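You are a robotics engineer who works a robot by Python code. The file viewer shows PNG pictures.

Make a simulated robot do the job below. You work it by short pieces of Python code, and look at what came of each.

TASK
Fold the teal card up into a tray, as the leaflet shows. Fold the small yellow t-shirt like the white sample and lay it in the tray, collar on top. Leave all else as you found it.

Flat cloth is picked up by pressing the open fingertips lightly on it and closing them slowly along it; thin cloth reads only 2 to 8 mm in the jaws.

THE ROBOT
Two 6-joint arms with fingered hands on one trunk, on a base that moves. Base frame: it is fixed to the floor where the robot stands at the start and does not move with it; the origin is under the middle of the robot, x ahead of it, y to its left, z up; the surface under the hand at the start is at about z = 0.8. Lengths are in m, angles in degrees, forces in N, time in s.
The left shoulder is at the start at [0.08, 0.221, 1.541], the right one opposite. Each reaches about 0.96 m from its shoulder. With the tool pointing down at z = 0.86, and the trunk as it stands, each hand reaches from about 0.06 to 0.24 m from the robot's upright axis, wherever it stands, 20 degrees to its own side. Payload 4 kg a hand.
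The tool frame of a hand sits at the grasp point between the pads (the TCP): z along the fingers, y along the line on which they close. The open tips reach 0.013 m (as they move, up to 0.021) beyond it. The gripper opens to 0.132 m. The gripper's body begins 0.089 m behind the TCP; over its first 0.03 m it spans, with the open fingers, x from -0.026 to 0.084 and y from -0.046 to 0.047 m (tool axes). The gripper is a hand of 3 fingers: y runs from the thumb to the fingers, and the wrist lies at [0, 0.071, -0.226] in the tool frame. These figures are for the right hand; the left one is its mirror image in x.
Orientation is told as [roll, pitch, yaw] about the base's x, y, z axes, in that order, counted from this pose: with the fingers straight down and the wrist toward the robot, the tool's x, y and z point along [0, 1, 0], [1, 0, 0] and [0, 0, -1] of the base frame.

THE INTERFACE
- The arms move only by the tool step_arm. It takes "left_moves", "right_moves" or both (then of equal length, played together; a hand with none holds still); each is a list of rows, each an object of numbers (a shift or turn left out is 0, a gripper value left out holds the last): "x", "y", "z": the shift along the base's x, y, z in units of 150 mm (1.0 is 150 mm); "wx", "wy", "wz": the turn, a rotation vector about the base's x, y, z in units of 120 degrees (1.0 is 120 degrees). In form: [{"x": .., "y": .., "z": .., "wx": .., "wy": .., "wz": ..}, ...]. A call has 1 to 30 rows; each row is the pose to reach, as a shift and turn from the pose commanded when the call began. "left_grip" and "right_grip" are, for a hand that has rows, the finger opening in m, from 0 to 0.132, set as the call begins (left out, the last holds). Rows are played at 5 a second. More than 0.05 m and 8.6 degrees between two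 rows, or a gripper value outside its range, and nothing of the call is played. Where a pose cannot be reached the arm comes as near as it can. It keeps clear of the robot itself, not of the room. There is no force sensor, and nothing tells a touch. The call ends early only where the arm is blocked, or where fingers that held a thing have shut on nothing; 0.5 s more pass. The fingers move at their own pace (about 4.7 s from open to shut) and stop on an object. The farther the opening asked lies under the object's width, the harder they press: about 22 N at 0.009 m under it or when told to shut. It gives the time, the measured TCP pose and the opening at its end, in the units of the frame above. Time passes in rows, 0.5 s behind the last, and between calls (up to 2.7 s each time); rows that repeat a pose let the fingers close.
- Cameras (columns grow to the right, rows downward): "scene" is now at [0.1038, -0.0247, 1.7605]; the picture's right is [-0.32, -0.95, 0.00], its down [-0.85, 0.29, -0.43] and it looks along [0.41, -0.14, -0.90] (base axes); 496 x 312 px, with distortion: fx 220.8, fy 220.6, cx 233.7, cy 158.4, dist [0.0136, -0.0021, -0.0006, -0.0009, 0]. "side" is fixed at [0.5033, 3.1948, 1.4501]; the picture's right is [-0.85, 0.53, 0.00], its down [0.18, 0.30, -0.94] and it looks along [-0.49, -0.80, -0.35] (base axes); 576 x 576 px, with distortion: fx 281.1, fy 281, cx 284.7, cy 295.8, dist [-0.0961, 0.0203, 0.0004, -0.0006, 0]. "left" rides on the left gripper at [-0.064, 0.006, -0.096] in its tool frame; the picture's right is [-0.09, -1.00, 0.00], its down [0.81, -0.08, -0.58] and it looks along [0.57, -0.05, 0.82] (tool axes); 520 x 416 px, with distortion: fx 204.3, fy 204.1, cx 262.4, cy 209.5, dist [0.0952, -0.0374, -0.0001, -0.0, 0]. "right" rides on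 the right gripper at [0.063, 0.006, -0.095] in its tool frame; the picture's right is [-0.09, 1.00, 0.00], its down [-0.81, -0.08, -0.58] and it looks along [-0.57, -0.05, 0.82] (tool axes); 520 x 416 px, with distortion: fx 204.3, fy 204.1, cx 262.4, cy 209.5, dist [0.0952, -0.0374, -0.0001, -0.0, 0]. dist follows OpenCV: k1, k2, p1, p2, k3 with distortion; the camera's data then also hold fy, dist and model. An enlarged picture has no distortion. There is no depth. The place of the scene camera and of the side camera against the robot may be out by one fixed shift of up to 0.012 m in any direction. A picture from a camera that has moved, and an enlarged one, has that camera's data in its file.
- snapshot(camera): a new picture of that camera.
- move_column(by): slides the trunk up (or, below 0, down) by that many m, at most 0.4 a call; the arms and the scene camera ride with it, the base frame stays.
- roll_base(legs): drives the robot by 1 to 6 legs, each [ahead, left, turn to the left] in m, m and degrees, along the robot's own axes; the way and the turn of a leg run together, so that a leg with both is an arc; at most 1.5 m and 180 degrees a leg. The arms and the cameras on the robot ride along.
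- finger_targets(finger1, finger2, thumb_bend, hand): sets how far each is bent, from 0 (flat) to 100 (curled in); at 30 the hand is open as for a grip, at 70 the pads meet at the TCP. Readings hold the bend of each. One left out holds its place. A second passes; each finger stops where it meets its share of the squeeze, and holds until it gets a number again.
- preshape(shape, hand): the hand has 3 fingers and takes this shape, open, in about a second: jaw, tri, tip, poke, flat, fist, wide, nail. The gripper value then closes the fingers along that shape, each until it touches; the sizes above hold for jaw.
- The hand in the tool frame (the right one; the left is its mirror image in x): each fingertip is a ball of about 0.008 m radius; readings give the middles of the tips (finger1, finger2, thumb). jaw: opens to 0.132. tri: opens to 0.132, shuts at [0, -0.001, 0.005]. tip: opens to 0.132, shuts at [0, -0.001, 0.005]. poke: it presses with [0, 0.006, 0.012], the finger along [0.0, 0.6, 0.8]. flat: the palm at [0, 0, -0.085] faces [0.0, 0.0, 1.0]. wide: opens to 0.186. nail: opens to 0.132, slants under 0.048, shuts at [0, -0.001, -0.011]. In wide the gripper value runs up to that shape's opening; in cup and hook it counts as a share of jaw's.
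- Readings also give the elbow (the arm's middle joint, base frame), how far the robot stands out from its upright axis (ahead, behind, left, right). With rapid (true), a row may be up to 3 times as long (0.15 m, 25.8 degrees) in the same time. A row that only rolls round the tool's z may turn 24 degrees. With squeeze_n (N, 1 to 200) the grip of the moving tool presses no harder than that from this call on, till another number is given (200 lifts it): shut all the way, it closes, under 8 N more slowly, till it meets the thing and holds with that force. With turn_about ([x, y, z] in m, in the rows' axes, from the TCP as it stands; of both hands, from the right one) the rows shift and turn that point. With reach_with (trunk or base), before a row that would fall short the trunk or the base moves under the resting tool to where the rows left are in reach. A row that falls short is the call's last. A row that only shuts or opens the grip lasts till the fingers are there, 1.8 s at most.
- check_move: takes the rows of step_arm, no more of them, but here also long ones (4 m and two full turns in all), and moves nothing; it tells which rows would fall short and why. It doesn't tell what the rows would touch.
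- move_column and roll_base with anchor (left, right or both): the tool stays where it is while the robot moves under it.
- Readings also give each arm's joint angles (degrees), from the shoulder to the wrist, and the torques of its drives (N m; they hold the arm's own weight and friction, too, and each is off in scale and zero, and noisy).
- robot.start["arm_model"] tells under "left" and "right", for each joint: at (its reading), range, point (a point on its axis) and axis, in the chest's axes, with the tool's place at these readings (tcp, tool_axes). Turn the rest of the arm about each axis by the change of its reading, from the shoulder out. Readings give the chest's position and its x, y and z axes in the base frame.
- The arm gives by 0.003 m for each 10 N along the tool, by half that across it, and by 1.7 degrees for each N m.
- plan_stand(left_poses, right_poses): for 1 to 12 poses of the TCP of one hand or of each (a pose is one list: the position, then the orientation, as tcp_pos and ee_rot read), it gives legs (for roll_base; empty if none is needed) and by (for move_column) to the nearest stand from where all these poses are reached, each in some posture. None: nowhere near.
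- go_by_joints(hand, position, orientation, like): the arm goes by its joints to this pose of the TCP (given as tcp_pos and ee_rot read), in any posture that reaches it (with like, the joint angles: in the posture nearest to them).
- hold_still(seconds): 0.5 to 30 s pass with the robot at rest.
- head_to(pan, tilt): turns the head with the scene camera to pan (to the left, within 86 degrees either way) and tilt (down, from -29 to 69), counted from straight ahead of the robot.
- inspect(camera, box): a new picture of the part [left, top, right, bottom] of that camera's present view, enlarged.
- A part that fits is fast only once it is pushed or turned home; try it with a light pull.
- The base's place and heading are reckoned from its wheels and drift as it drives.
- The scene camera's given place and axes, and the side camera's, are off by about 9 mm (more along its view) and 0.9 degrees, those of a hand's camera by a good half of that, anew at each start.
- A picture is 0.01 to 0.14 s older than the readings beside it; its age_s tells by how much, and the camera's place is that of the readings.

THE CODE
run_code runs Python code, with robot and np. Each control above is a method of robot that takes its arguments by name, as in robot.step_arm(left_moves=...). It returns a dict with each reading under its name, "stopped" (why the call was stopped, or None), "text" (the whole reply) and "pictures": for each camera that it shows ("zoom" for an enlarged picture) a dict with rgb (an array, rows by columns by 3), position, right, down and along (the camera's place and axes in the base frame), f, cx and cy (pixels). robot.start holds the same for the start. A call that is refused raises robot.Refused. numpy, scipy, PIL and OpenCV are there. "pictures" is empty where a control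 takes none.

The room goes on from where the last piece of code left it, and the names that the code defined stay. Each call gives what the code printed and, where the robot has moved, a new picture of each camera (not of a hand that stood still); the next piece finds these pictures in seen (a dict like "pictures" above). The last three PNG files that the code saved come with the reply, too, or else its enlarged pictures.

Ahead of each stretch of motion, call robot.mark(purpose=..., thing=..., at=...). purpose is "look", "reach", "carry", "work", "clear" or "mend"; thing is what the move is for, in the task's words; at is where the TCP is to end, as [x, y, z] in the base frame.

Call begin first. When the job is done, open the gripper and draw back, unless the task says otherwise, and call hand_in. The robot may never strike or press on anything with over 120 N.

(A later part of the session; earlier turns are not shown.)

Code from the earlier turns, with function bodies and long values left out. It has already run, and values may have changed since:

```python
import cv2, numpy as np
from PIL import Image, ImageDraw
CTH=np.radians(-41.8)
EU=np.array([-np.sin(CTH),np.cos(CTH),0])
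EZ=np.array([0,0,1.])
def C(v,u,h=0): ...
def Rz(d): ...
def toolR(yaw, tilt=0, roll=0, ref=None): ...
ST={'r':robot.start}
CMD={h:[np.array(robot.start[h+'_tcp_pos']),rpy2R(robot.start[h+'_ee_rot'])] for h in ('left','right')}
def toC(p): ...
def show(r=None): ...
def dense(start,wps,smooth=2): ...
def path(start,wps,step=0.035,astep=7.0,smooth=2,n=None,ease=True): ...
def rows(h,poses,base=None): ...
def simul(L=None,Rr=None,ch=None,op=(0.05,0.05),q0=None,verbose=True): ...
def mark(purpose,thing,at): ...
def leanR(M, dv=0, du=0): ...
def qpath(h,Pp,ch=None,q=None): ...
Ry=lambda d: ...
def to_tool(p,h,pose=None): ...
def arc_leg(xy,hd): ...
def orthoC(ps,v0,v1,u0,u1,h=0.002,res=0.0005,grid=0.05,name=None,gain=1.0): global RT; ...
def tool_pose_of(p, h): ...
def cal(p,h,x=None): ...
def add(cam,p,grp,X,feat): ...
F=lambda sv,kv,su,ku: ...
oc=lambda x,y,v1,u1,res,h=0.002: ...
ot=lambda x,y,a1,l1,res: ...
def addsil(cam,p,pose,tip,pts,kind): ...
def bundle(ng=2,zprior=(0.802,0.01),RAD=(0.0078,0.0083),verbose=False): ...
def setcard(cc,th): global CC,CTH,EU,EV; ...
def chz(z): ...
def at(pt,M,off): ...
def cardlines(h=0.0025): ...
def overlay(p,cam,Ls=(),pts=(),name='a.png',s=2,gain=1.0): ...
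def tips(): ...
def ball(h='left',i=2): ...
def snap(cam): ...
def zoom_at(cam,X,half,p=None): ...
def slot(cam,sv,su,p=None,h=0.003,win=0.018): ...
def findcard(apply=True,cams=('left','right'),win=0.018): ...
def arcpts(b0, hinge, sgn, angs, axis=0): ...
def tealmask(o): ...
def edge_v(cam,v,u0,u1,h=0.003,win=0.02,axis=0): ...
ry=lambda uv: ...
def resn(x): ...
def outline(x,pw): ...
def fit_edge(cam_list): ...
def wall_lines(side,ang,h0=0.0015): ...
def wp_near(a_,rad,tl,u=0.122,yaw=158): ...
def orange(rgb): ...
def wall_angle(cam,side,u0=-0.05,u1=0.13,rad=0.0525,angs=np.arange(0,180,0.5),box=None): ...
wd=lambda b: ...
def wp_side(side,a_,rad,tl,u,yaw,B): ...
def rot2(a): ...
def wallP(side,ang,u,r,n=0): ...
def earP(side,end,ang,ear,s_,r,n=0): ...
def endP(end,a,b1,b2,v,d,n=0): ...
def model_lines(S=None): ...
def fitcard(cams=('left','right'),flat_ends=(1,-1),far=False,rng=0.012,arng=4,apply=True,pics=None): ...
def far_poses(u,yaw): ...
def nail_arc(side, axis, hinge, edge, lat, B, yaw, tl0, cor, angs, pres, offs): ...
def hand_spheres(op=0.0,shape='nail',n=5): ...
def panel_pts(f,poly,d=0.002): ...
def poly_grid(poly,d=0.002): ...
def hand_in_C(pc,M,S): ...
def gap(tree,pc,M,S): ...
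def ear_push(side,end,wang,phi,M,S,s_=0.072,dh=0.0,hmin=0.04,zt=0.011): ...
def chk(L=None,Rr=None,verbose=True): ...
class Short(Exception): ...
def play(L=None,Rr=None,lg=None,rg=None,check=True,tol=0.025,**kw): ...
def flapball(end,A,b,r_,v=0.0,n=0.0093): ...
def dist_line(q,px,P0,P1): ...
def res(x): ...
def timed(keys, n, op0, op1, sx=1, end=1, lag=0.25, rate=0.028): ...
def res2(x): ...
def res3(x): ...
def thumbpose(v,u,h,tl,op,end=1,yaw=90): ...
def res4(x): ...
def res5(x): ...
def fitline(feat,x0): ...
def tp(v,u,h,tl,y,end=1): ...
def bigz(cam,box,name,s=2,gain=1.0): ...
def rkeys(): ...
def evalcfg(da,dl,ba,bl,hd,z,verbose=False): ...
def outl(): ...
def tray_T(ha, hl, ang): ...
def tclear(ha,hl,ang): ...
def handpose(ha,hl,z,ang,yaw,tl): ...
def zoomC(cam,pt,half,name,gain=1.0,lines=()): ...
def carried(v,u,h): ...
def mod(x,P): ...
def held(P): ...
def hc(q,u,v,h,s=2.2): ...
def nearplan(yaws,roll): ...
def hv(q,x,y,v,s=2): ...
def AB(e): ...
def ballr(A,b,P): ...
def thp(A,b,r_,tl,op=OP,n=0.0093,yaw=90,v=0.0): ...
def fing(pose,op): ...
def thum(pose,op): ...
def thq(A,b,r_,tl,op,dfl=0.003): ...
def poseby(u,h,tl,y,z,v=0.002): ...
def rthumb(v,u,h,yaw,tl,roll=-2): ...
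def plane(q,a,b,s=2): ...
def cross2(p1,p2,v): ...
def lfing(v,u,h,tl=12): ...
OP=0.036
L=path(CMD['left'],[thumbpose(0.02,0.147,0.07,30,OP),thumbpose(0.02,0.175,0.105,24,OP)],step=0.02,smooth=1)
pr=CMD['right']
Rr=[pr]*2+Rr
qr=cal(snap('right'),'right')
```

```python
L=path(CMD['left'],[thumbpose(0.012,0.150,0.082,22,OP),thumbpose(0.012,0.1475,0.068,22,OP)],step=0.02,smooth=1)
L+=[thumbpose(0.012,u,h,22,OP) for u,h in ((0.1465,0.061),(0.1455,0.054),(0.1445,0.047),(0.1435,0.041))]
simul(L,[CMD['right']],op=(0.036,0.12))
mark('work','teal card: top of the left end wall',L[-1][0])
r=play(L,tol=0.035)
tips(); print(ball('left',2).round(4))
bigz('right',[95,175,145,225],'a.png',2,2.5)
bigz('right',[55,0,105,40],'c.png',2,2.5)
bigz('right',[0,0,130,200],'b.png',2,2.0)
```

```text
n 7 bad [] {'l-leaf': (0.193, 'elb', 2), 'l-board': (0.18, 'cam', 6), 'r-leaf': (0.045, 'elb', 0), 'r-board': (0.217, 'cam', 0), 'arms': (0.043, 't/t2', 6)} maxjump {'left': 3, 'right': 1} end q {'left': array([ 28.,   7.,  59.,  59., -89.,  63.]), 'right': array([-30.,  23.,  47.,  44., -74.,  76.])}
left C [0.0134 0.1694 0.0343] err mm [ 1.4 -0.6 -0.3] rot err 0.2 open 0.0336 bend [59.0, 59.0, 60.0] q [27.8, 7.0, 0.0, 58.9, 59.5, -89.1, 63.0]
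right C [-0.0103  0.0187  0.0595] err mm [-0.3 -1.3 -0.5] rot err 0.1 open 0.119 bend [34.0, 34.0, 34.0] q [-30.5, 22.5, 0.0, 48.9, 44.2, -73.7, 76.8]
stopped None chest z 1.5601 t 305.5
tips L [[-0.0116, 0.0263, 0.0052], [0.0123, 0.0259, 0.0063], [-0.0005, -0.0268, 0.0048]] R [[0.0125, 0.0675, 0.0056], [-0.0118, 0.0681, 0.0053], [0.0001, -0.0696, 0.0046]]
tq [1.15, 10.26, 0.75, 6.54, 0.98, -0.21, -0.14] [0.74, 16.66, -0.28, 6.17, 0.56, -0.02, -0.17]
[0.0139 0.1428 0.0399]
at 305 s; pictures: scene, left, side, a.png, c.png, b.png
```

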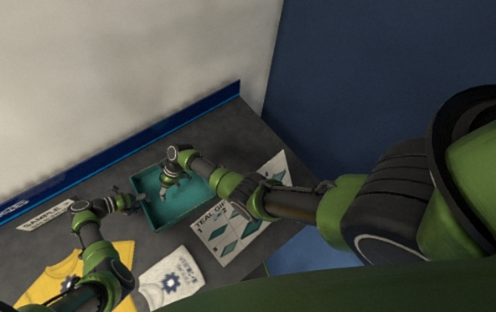

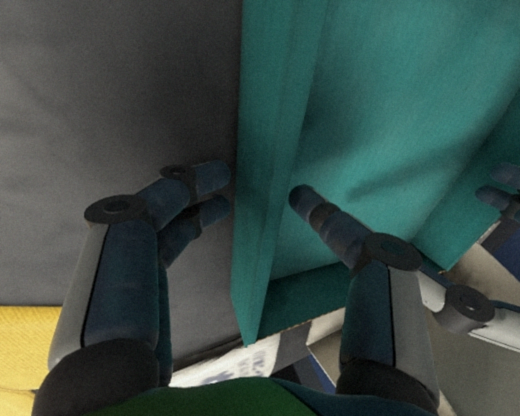

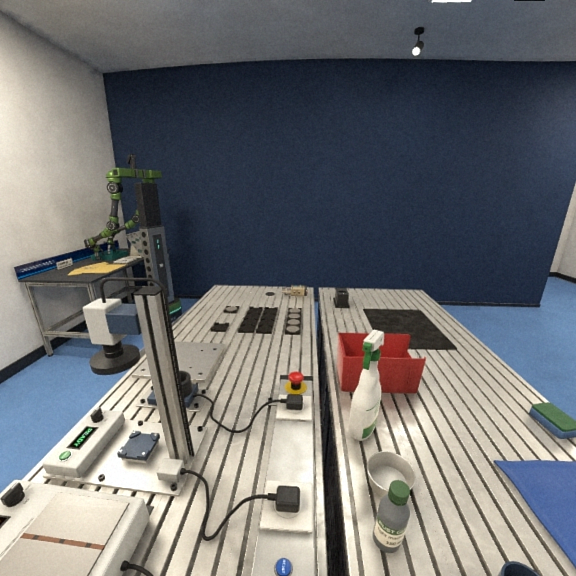

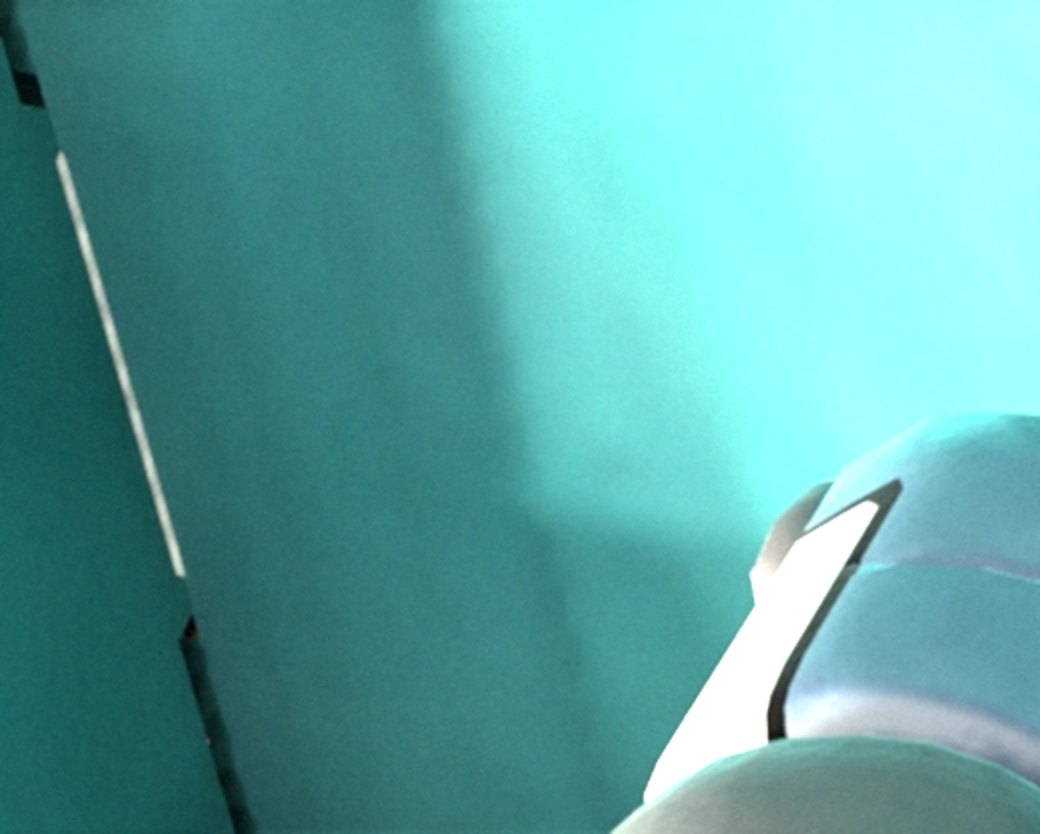

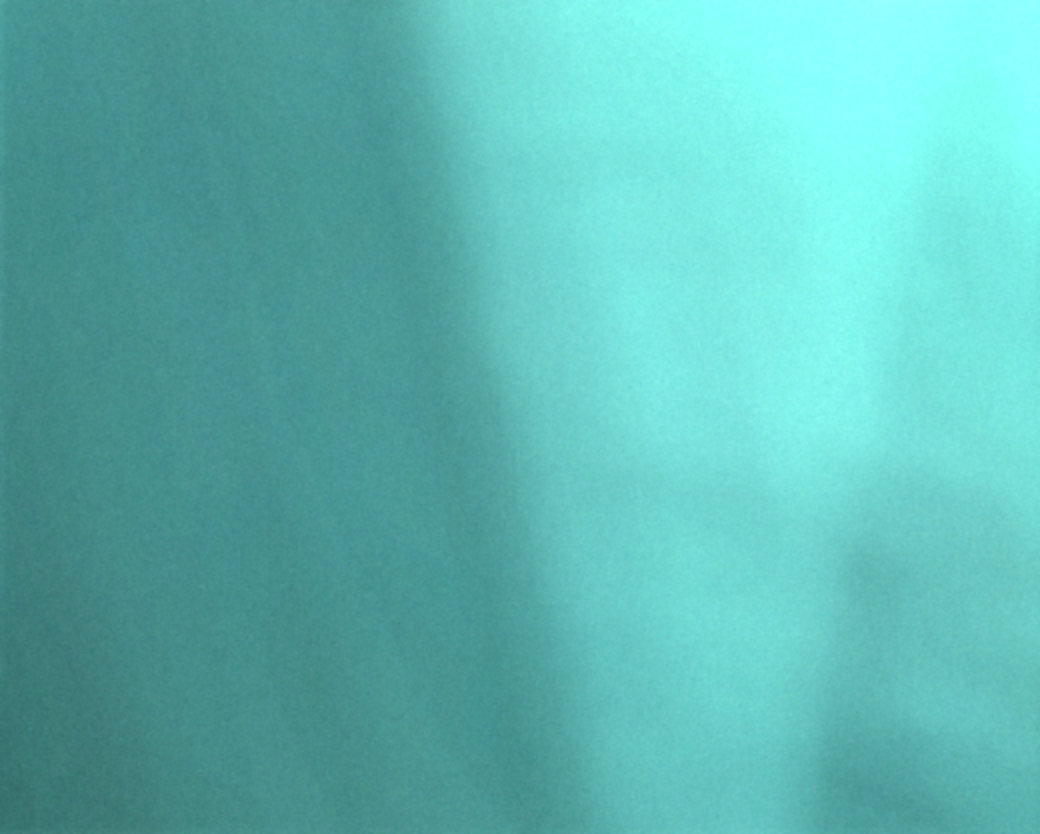

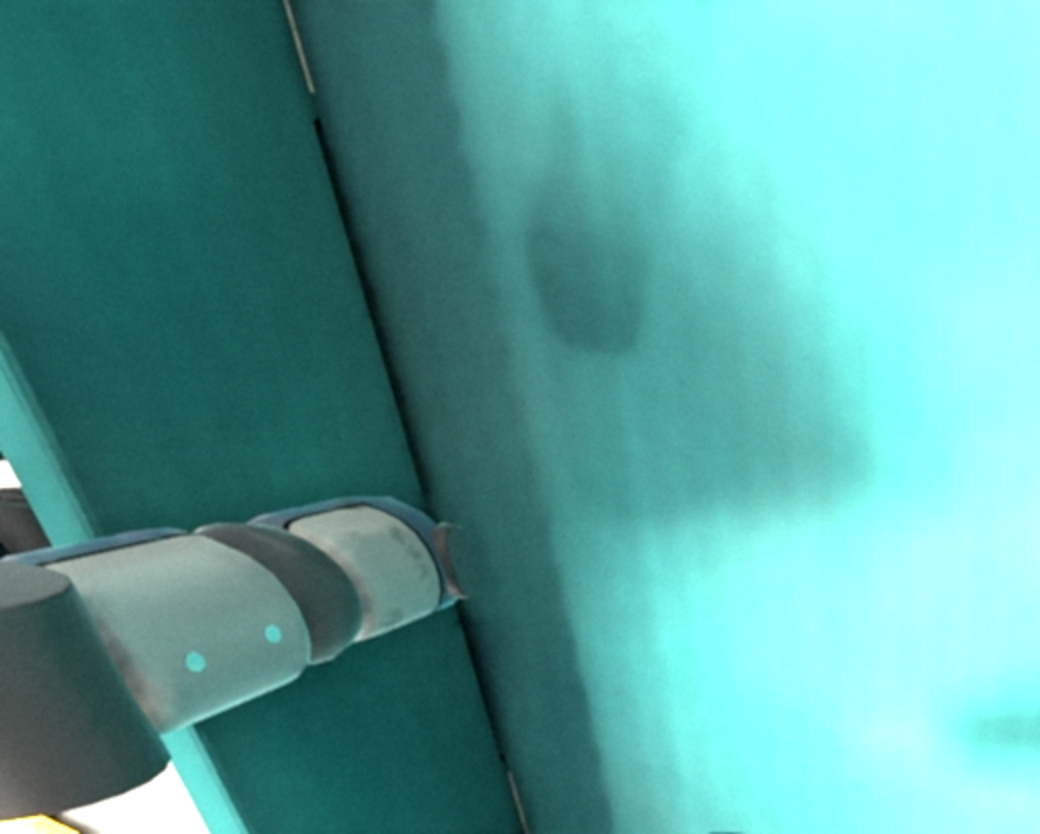

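```python
overlay(snap('right'),'right',[],name='b.png',s=2,gain=1.6)
overlay(snap('left'),'left',[],name='a.png',s=2,gain=1.6)
```

```text
at 305 s; pictures: b.png, a.png
```

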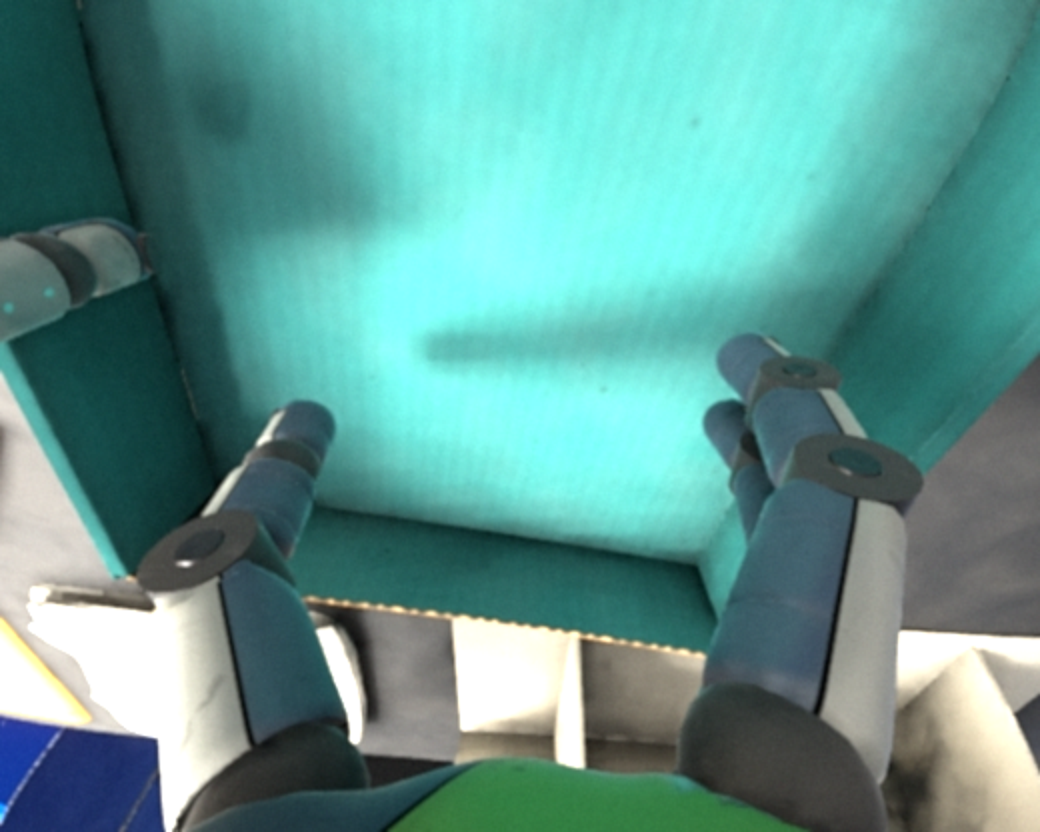

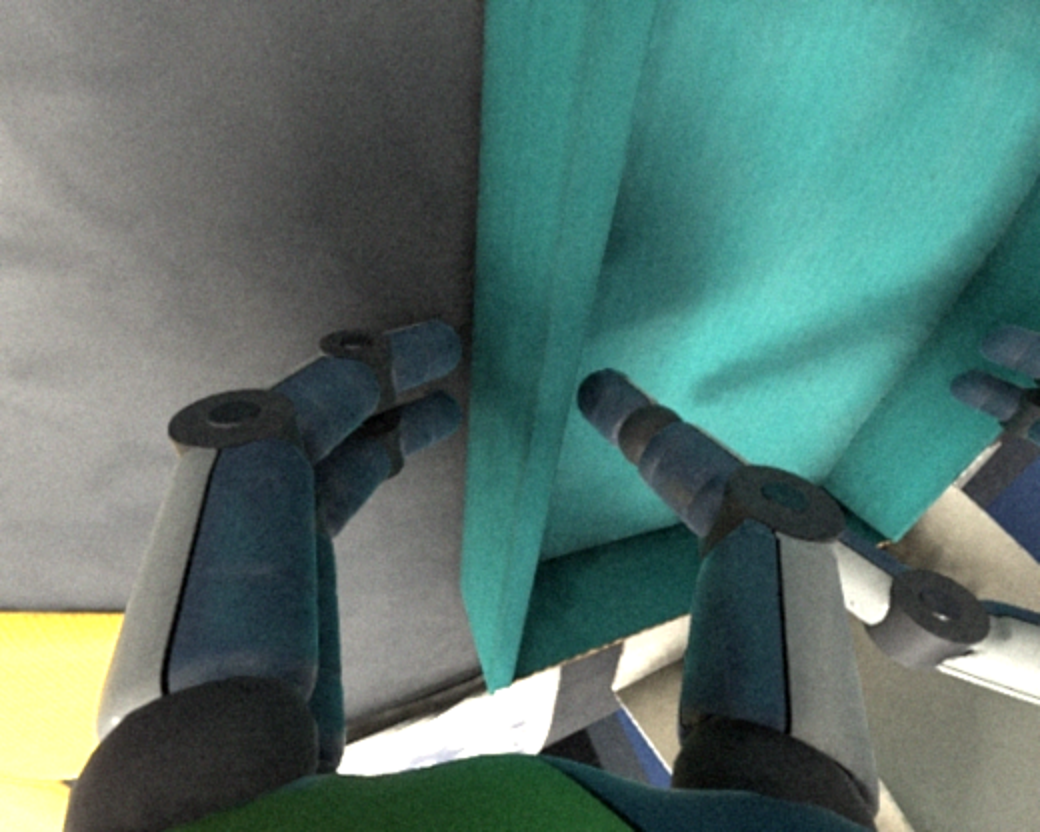

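```python
ql=cal(snap('left'),'left'); qr=cal(snap('right'),'right')
a=hc(qr,86,50,0.004,2); b=hc(qr,178,355,0.004,2); c=hc(qr,698,565,0.0025,2); d=hc(qr,320,506,0.0025,2); e=hc(qr,1008,78,0.0025,2); f=hc(qr,850,320,0.0025,2)
print('lower edge',a,b,'near floor',d,c,'closed',e,f)
print('outer foot L',hc(ql,483,50,0,2),hc(ql,472,330,0,2),hc(ql,461,585,0,2))
pR=plane(qr,(10,345),(127,572)); pL=plane(ql,(640,80),(515,675)); print('top inner',cross2(pR,pL,0.01),cross2(pR,pL,-0.1))
pR2=plane(qr,(0,370),(112,575)); pL2=plane(ql,(573,150),(495,680)); print('top outer',cross2(pR2,pL2,0.01),cross2(pR2,pL2,-0.1))
```

```text
lower edge [0.0618 0.1634 0.004 ] [-0.0395  0.1656  0.004 ] near floor [-0.124   0.1178  0.0025] [-0.1304 -0.1027  0.0025] closed [ 0.0959 -0.1077  0.0025] [ 0.0209 -0.1036  0.0025]
outer foot L [0.0912 0.1737 0.    ] [0.0222 0.176  0.    ] [-0.1243  0.1798  0.    ]
top inner [0.01   0.1679 0.0556] [-0.1     0.1708  0.0558]
top outer [0.01   0.1767 0.0544] [-0.1     0.1794  0.0548]
at 305 s; pictures: none, as the robot has not moved
```

```python
setcard(C(0.0105,0.0305),CTH+np.radians(-1.6))
print(toC(CMD['left'][0]).round(4),thum(CMD['left'],OP).round(4))
L=path(CMD['left'],[thumbpose(0.005,0.118,0.062,22,OP),thumbpose(0.005,0.130,0.078,24,OP),thumbpose(0.005,0.1415,0.069,25,OP)],step=0.016,smooth=1)
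Rr=path(CMD['right'],[(C(-0.035,-0.031,0.02),toolR(-73,0,-2)),(C(-0.035,-0.031,0.005),toolR(-73,0,-2))],n=len(L),smooth=1)
L+=[thumbpose(0.005,u,h,25,OP) for u,h in ((0.141,0.062),(0.140,0.055),(0.139,0.048),(0.138,0.042))]
for P in L: print(thum(P,OP).round(4),fing(P,OP).round(4))
simul(L,Rr,op=(0.036,0.12))
mark('mend','teal card: tabs of the left end wall',L[-1][0])
r=play(L,Rr,tol=0.035)
tips(); print(ball('left',2).round(4))
overlay(snap('right'),'right',[],name='b.png',s=2,gain=1.6)
zoomC('scene',C(0.073,0.135,0.01),13,'c.png',2.0)
zoomC('scene',C(-0.073,0.135,0.01),13,'a.png',2.0)
```

```text
[-0.0024  0.1395  0.0346] [-0.0017  0.113   0.041 ]
[0.0009 0.1149 0.0491] [0.0001 0.1637 0.0283]
[0.0039 0.1182 0.0599] [0.0037 0.1669 0.0389]
[0.005  0.1248 0.0711] [0.005  0.1732 0.0494]
[0.005  0.1347 0.0744] [0.005  0.1825 0.0515]
[0.005  0.1415 0.069 ] [0.005  0.1891 0.0457]
[0.005 0.141 0.062] [0.005  0.1886 0.0387]
[0.005 0.14  0.055] [0.005  0.1876 0.0317]
[0.005 0.139 0.048] [0.005  0.1866 0.0247]
[0.005 0.138 0.042] [0.005  0.1856 0.0187]
n 9 bad [] {'l-leaf': (0.194, 'elb', 0), 'l-board': (0.17, 'cam', 6), 'r-leaf': (0.033, 'fore', 3), 'r-board': (0.219, 'cam', 0), 'arms': (0.051, 't/t', 0)} maxjump {'left': 3, 'right': 6} end q {'left': array([ 32.,  12.,  50.,  59., -93.,  57.]), 'right': array([-30.,  28.,  30.,  45., -65.,  65.])}
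left C [0.0064 0.1678 0.0504] err mm [ 1.4  3.7 16.2] rot err 2.4 open 0.0406 bend [59.0, 59.0, 55.0] q [33.4, 12.4, 0.0, 51.3, 60.9, -96.2, 57.5]
right C [-0.0334 -0.0298  0.0148] err mm [1.6 1.2 9.8] rot err 0.7 open 0.1203 bend [34.0, 33.0, 34.0] q [-29.9, 26.5, 0.0, 33.7, 44.2, -66.2, 68.2]
stopped None chest z 1.5605 t 307.9
tips L [[-0.0116, 0.0263, 0.0052], [0.0123, 0.0259, 0.0063], [0.0, -0.0309, 0.0027]] R [[0.0125, 0.0675, 0.0056], [-0.0113, 0.0688, 0.0046], [0.0001, -0.0696, 0.0046]]
tq [-1.38, -0.26, 0.75, -1.37, -4.1, 4.57, -0.49] [1.08, 5.69, -0.31, -0.96, -0.81, 0.5, -0.62]
[0.0061 0.1391 0.0622]
at 308 s; pictures: scene, right, left, side, b.png, c.png, a.png
```

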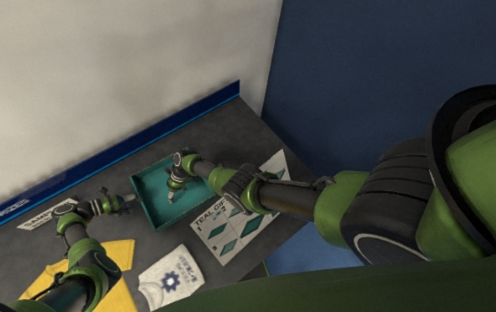

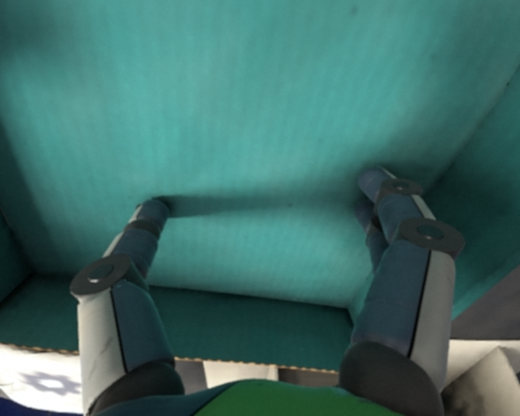

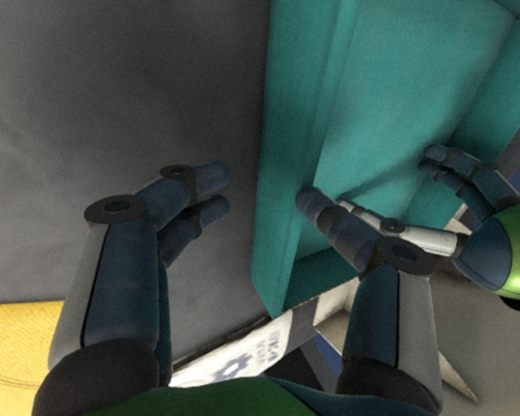

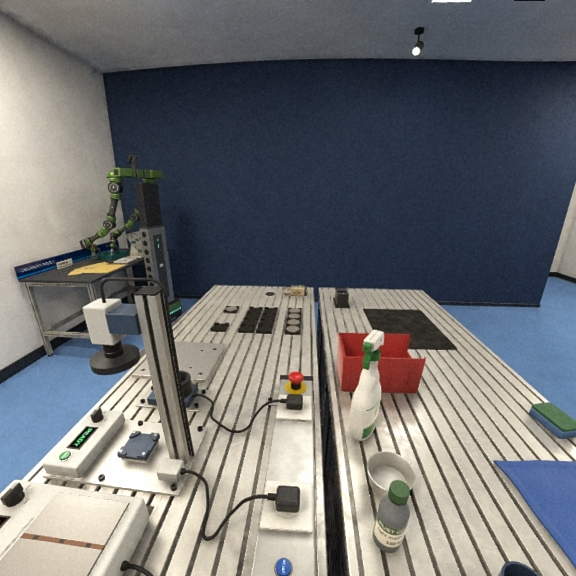

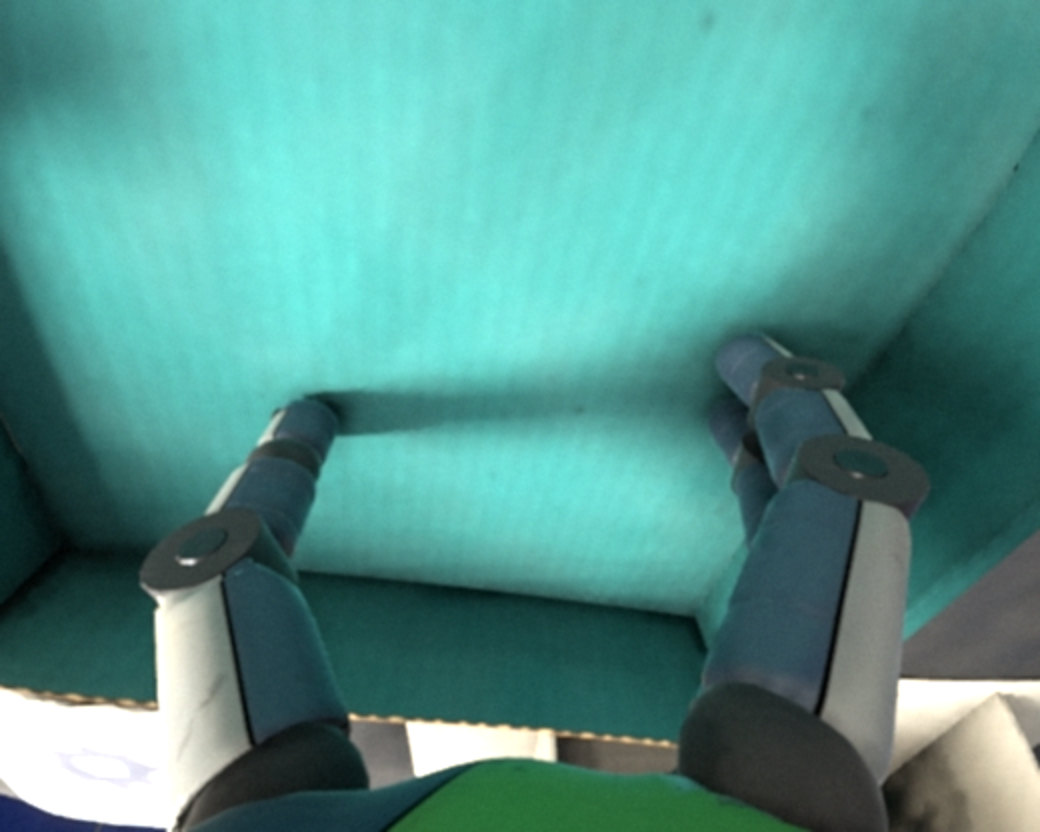

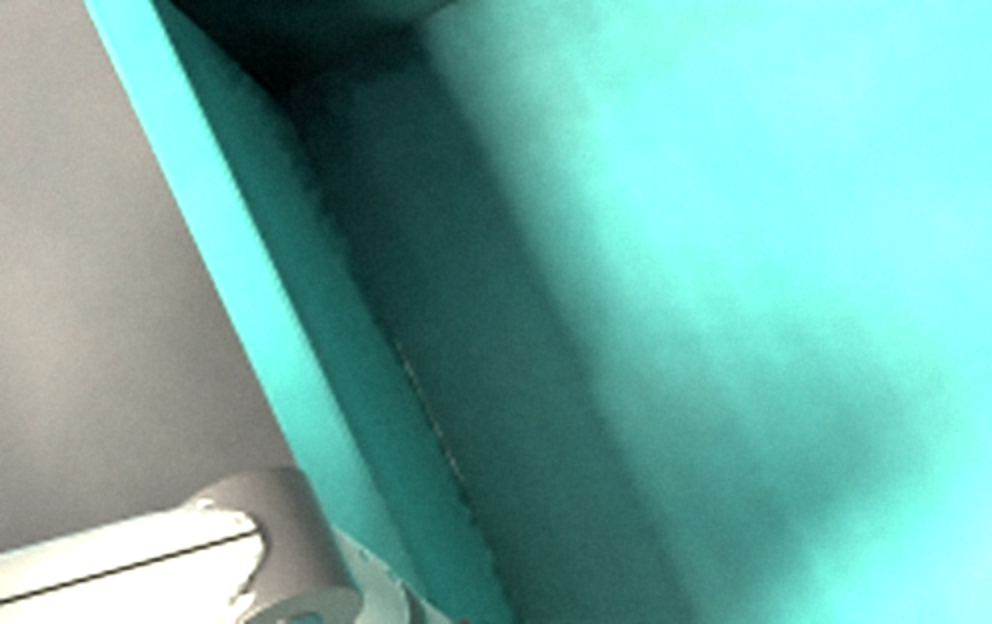

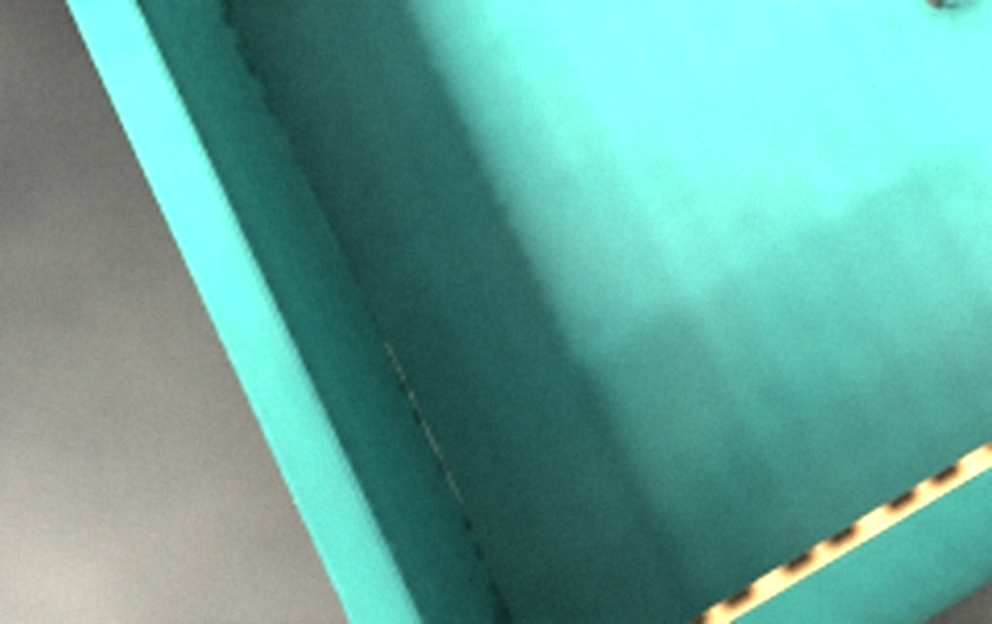

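```python
bigz('right',[0,195,50,245],'a.png',2,2.5)
bigz('left',[280,165,340,213],'b.png',2,1.8)
bigz('side',[90,244,106,260],'c.png',1.6,1.5)
```

```text
at 308 s; pictures: a.png, b.png, c.png
```

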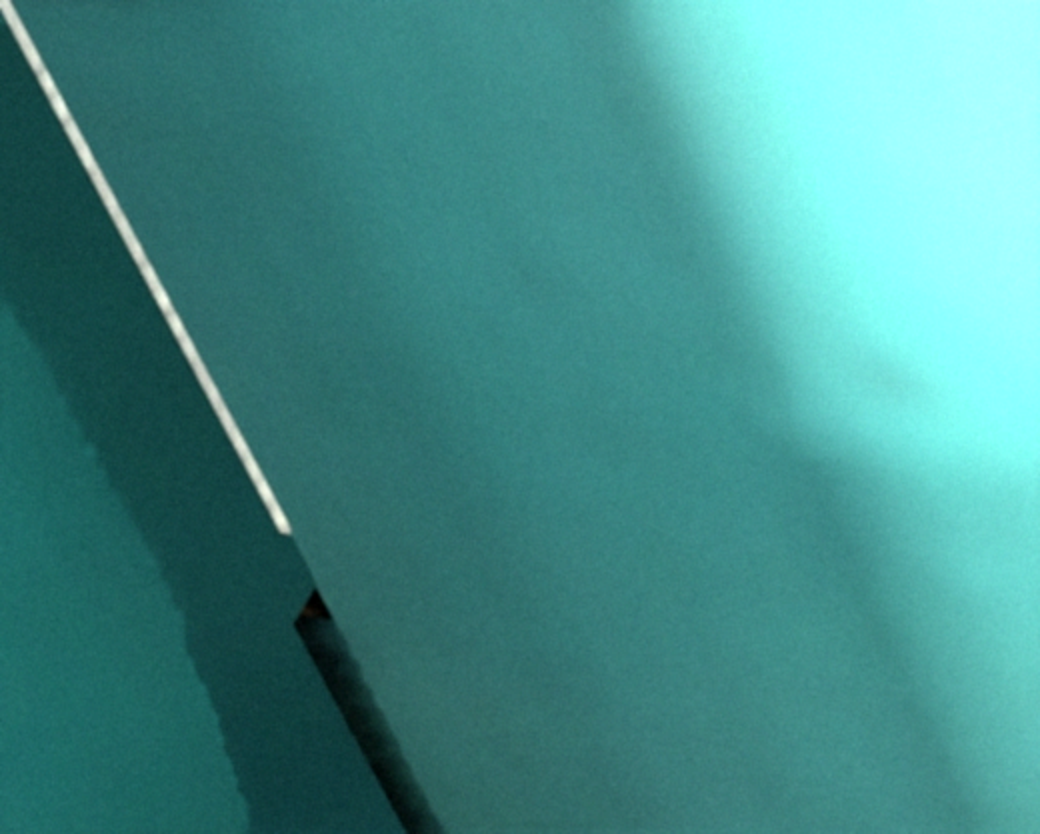

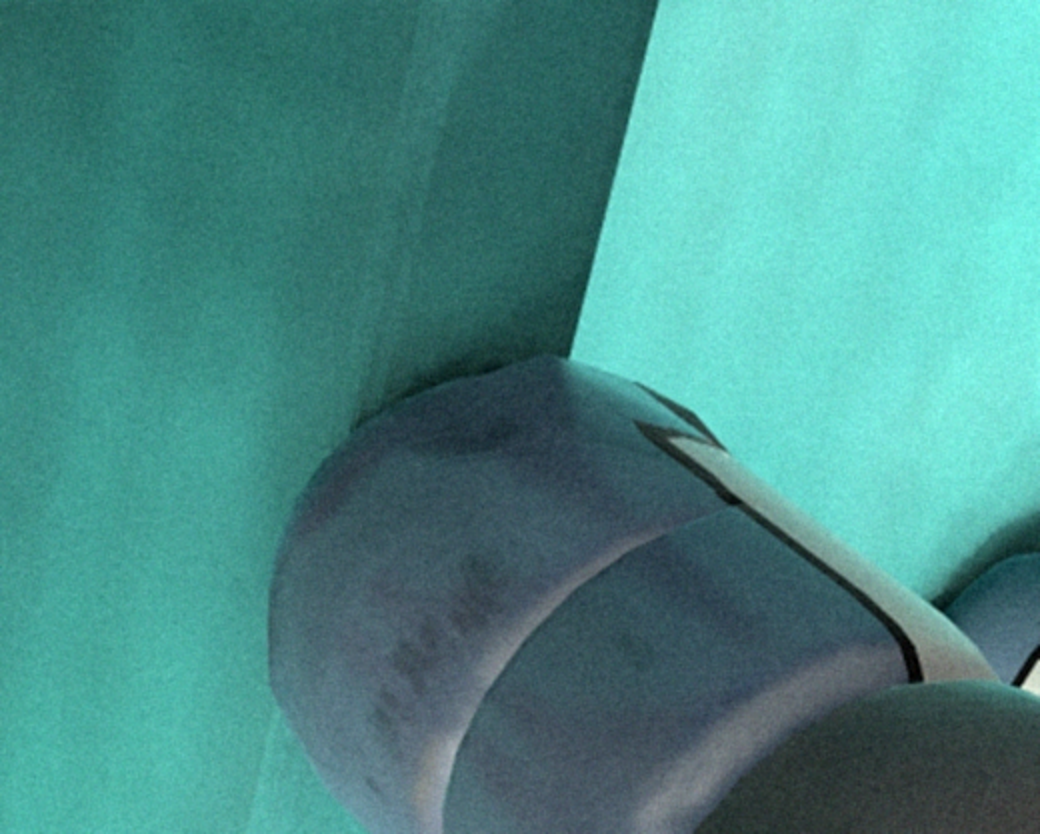

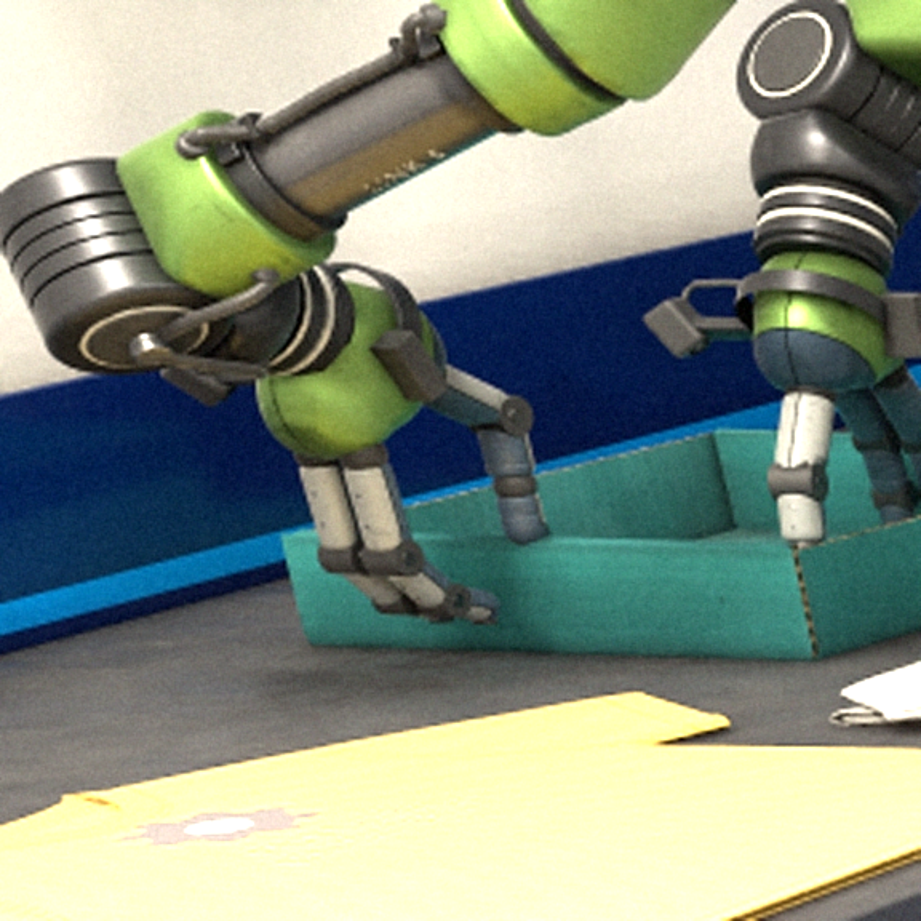

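```python
print(CMD)
show(ST['r'])
```

```text
{'left': [array([ 0.6851, -0.4134,  0.8342]), array([[-0.7654,  0.5832, -0.272 ],
       [ 0.6435,  0.6937, -0.3235],
       [ 0.    , -0.4226, -0.9063]])], 'right': [array([ 0.5289, -0.5371,  0.805 ]), array([[ 0.9196, -0.3916,  0.0321],
       [-0.3914, -0.9201, -0.0137],
       [ 0.0349,  0.    , -0.9994]])]}
left C [0.0064 0.1678 0.0504] err mm [ 1.4  3.7 16.2] rot err 2.4 open 0.0406 bend [59.0, 59.0, 55.0] q [33.4, 12.4, 0.0, 51.3, 60.9, -96.2, 57.5]
right C [-0.0334 -0.0298  0.0148] err mm [1.6 1.2 9.8] rot err 0.7 open 0.1203 bend [34.0, 33.0, 34.0] q [-29.9, 26.5, 0.0, 33.7, 44.2, -66.2, 68.2]
stopped None chest z 1.5605 t 307.9
at 308 s; pictures: none, as the robot has not moved
```

```python
bigz('right',[0,150,110,260],'a.png',s=2,gain=1.5)
zoomC('scene',C(0,0.135,0.03),45,'b.png',1.5)
q=snap('left'); Image.fromarray(q['rgb']).resize((1040,832)).save('c.png')
print(ball('left',2), ball('left',0), ball('left',1))
```

```text
[0.0061 0.1391 0.0622] [0.0183 0.1888 0.0339] [-0.0056  0.188   0.0328]
at 308 s; pictures: a.png, b.png, c.png
```

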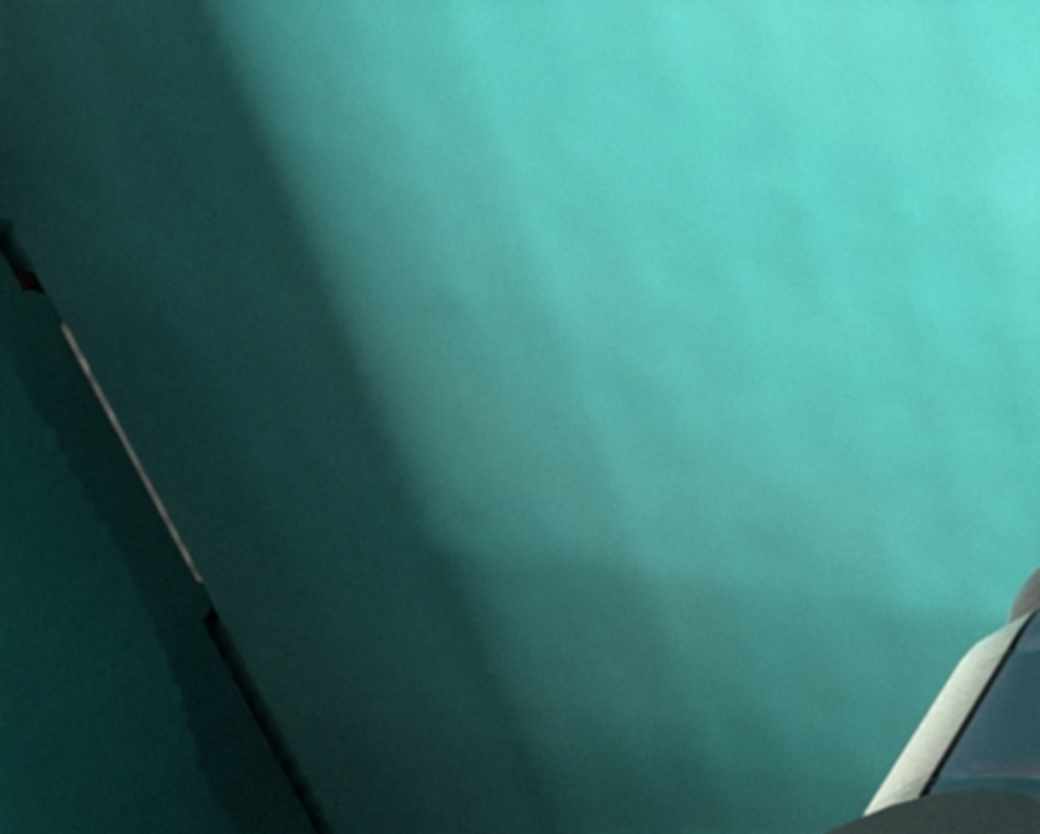

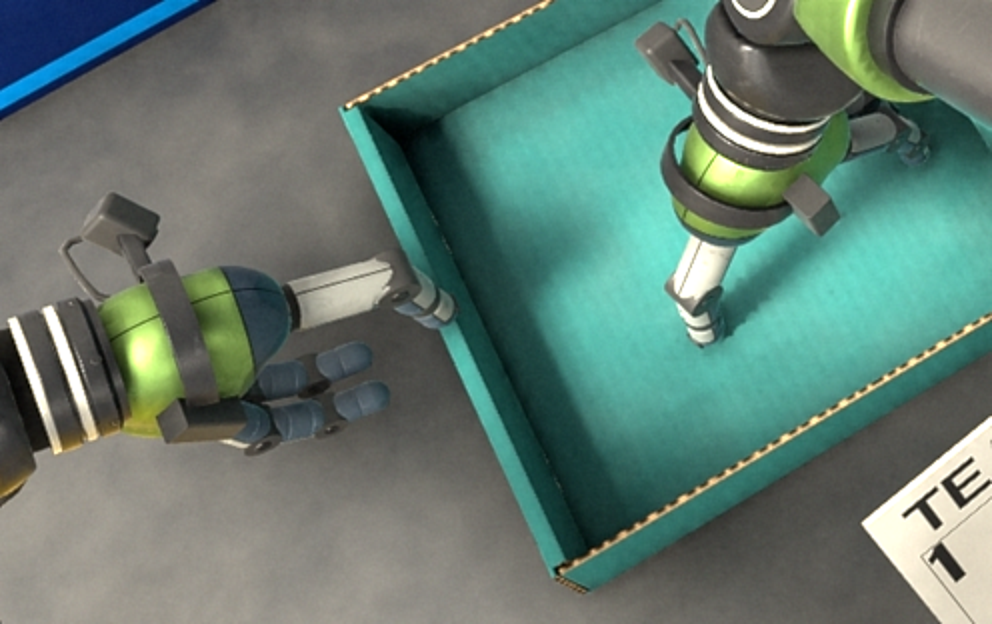

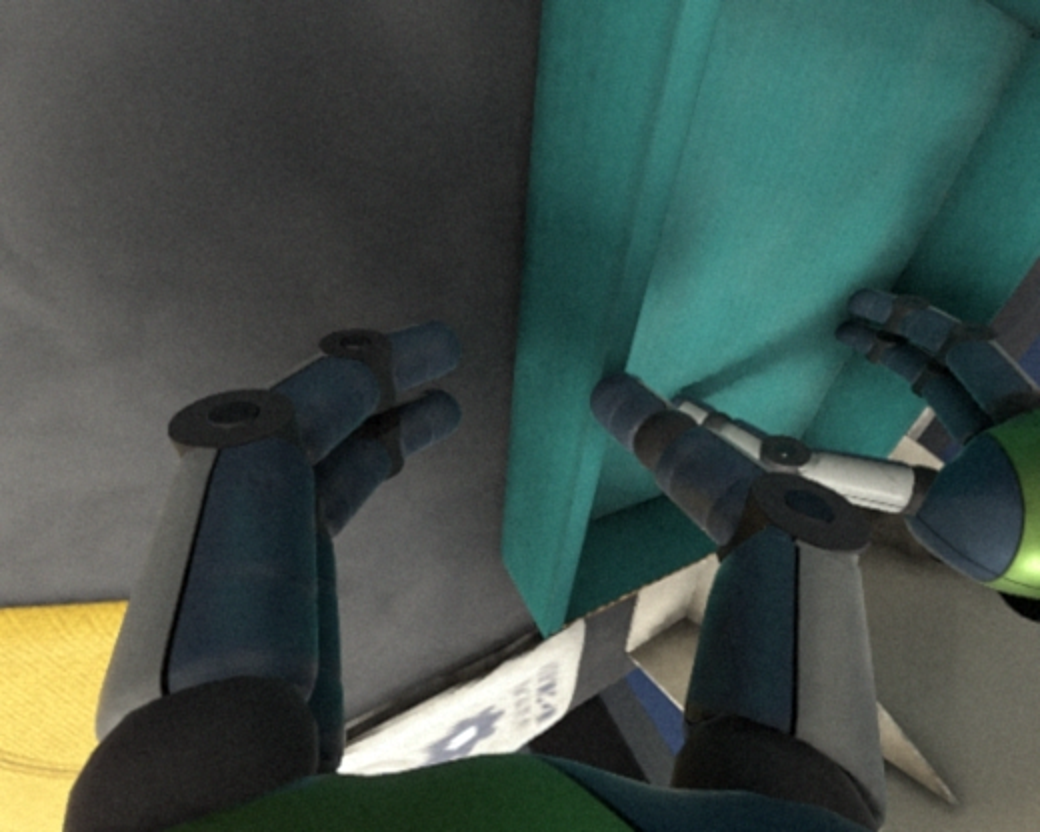

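```python
tp=lambda u,h,tl=25: list(thumbpose(0.005,u,h,tl,OP))
L=[tp(0.138,0.052),tp(0.137,0.059),tp(0.1345,0.060),tp(0.134,0.056),tp(0.134,0.050),tp(0.134,0.046)]
mark('work','teal card: press the left end wall top down',L[-1][0])
play(L,tol=0.035)
print(ball('left',2))
bigz('right',[0,150,110,260],'a.png',s=1,gain=1.5)
zoomC('scene',C(0,0.135,0.03),35,'b.png',1.5)
zoomC('left',C(0.005,0.139,0.055),45,'c.png',1.8)
```

```text
left C [0.0067 0.1638 0.0508] err mm [ 1.7  3.7 12.6] rot err 1.7 open 0.0371 bend [59.0, 59.0, 58.0] q [32.5, 11.5, 0.0, 53.2, 60.7, -95.6, 58.9]
right C [-0.0332 -0.03    0.0148] err mm [1.8 1.  9.8] rot err 0.6 open 0.1206 bend [34.0, 33.0, 33.0] q [-29.8, 26.4, 0.0, 34.0, 44.2, -66.5, 68.4]
stopped None chest z 1.5604 t 309.8
[0.0067 0.139  0.0598]
at 310 s; pictures: scene, left, side, a.png, b.png, c.png
```

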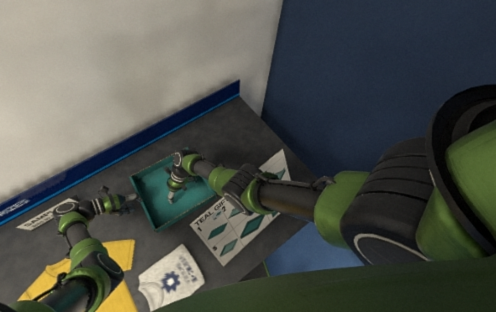

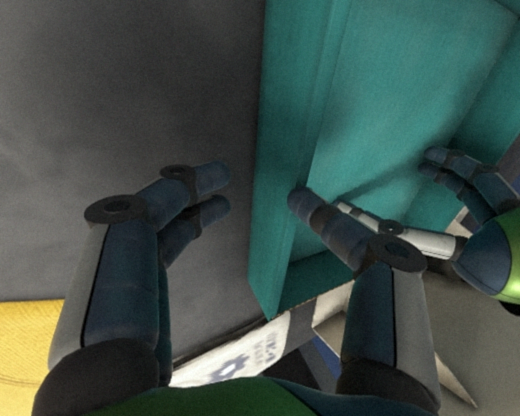

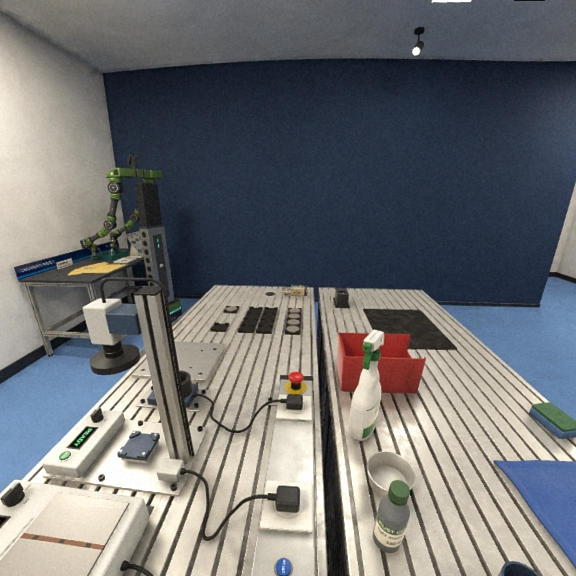

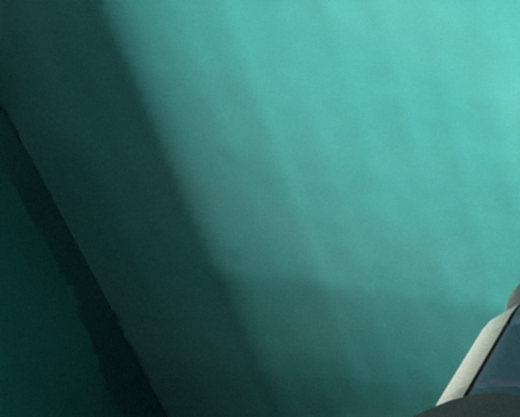

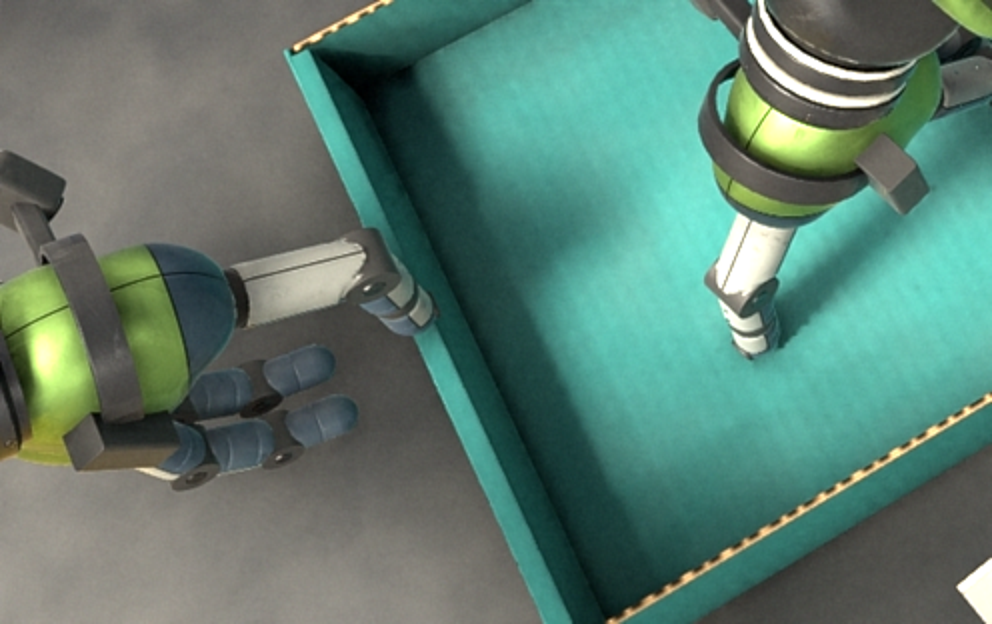

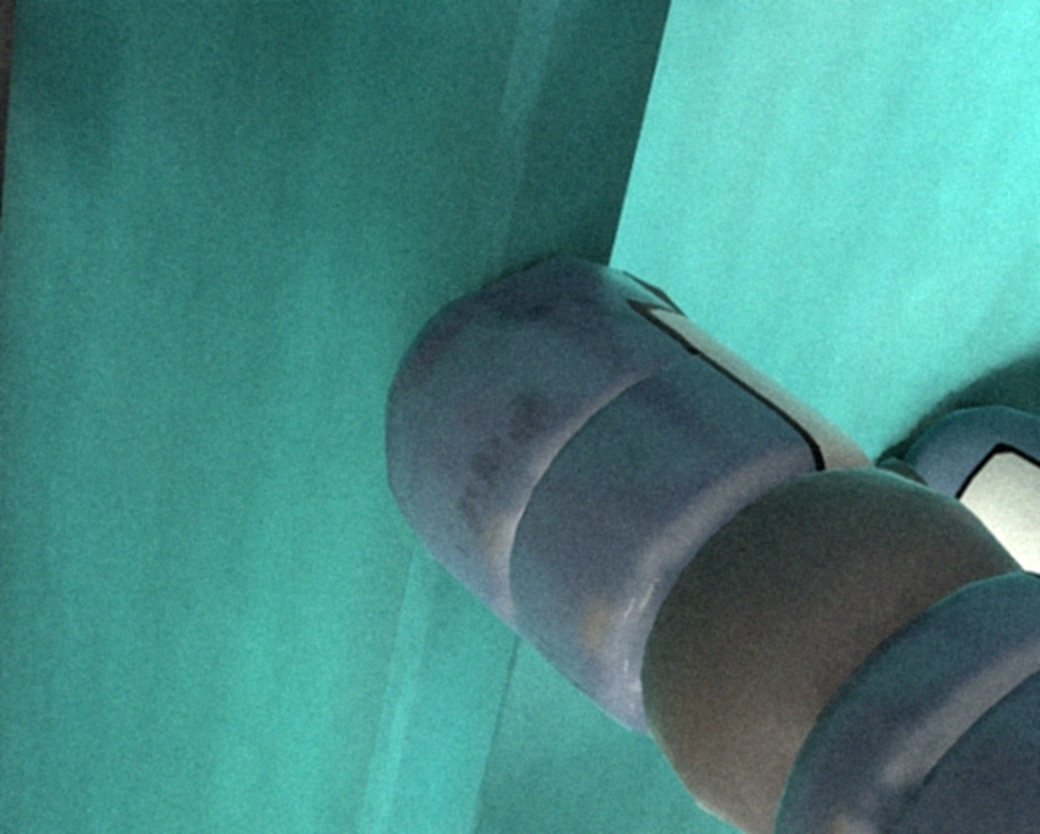

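```python
bigz('right',[0,190,55,250],'a.png',s=1.5,gain=2.2)
zoomC('scene',C(0.073,0.135,0.01),13,'b.png',2.0)
zoomC('scene',C(-0.073,0.135,0.01),13,'c.png',2.0)
```

```text
at 310 s; pictures: a.png, b.png, c.png
```

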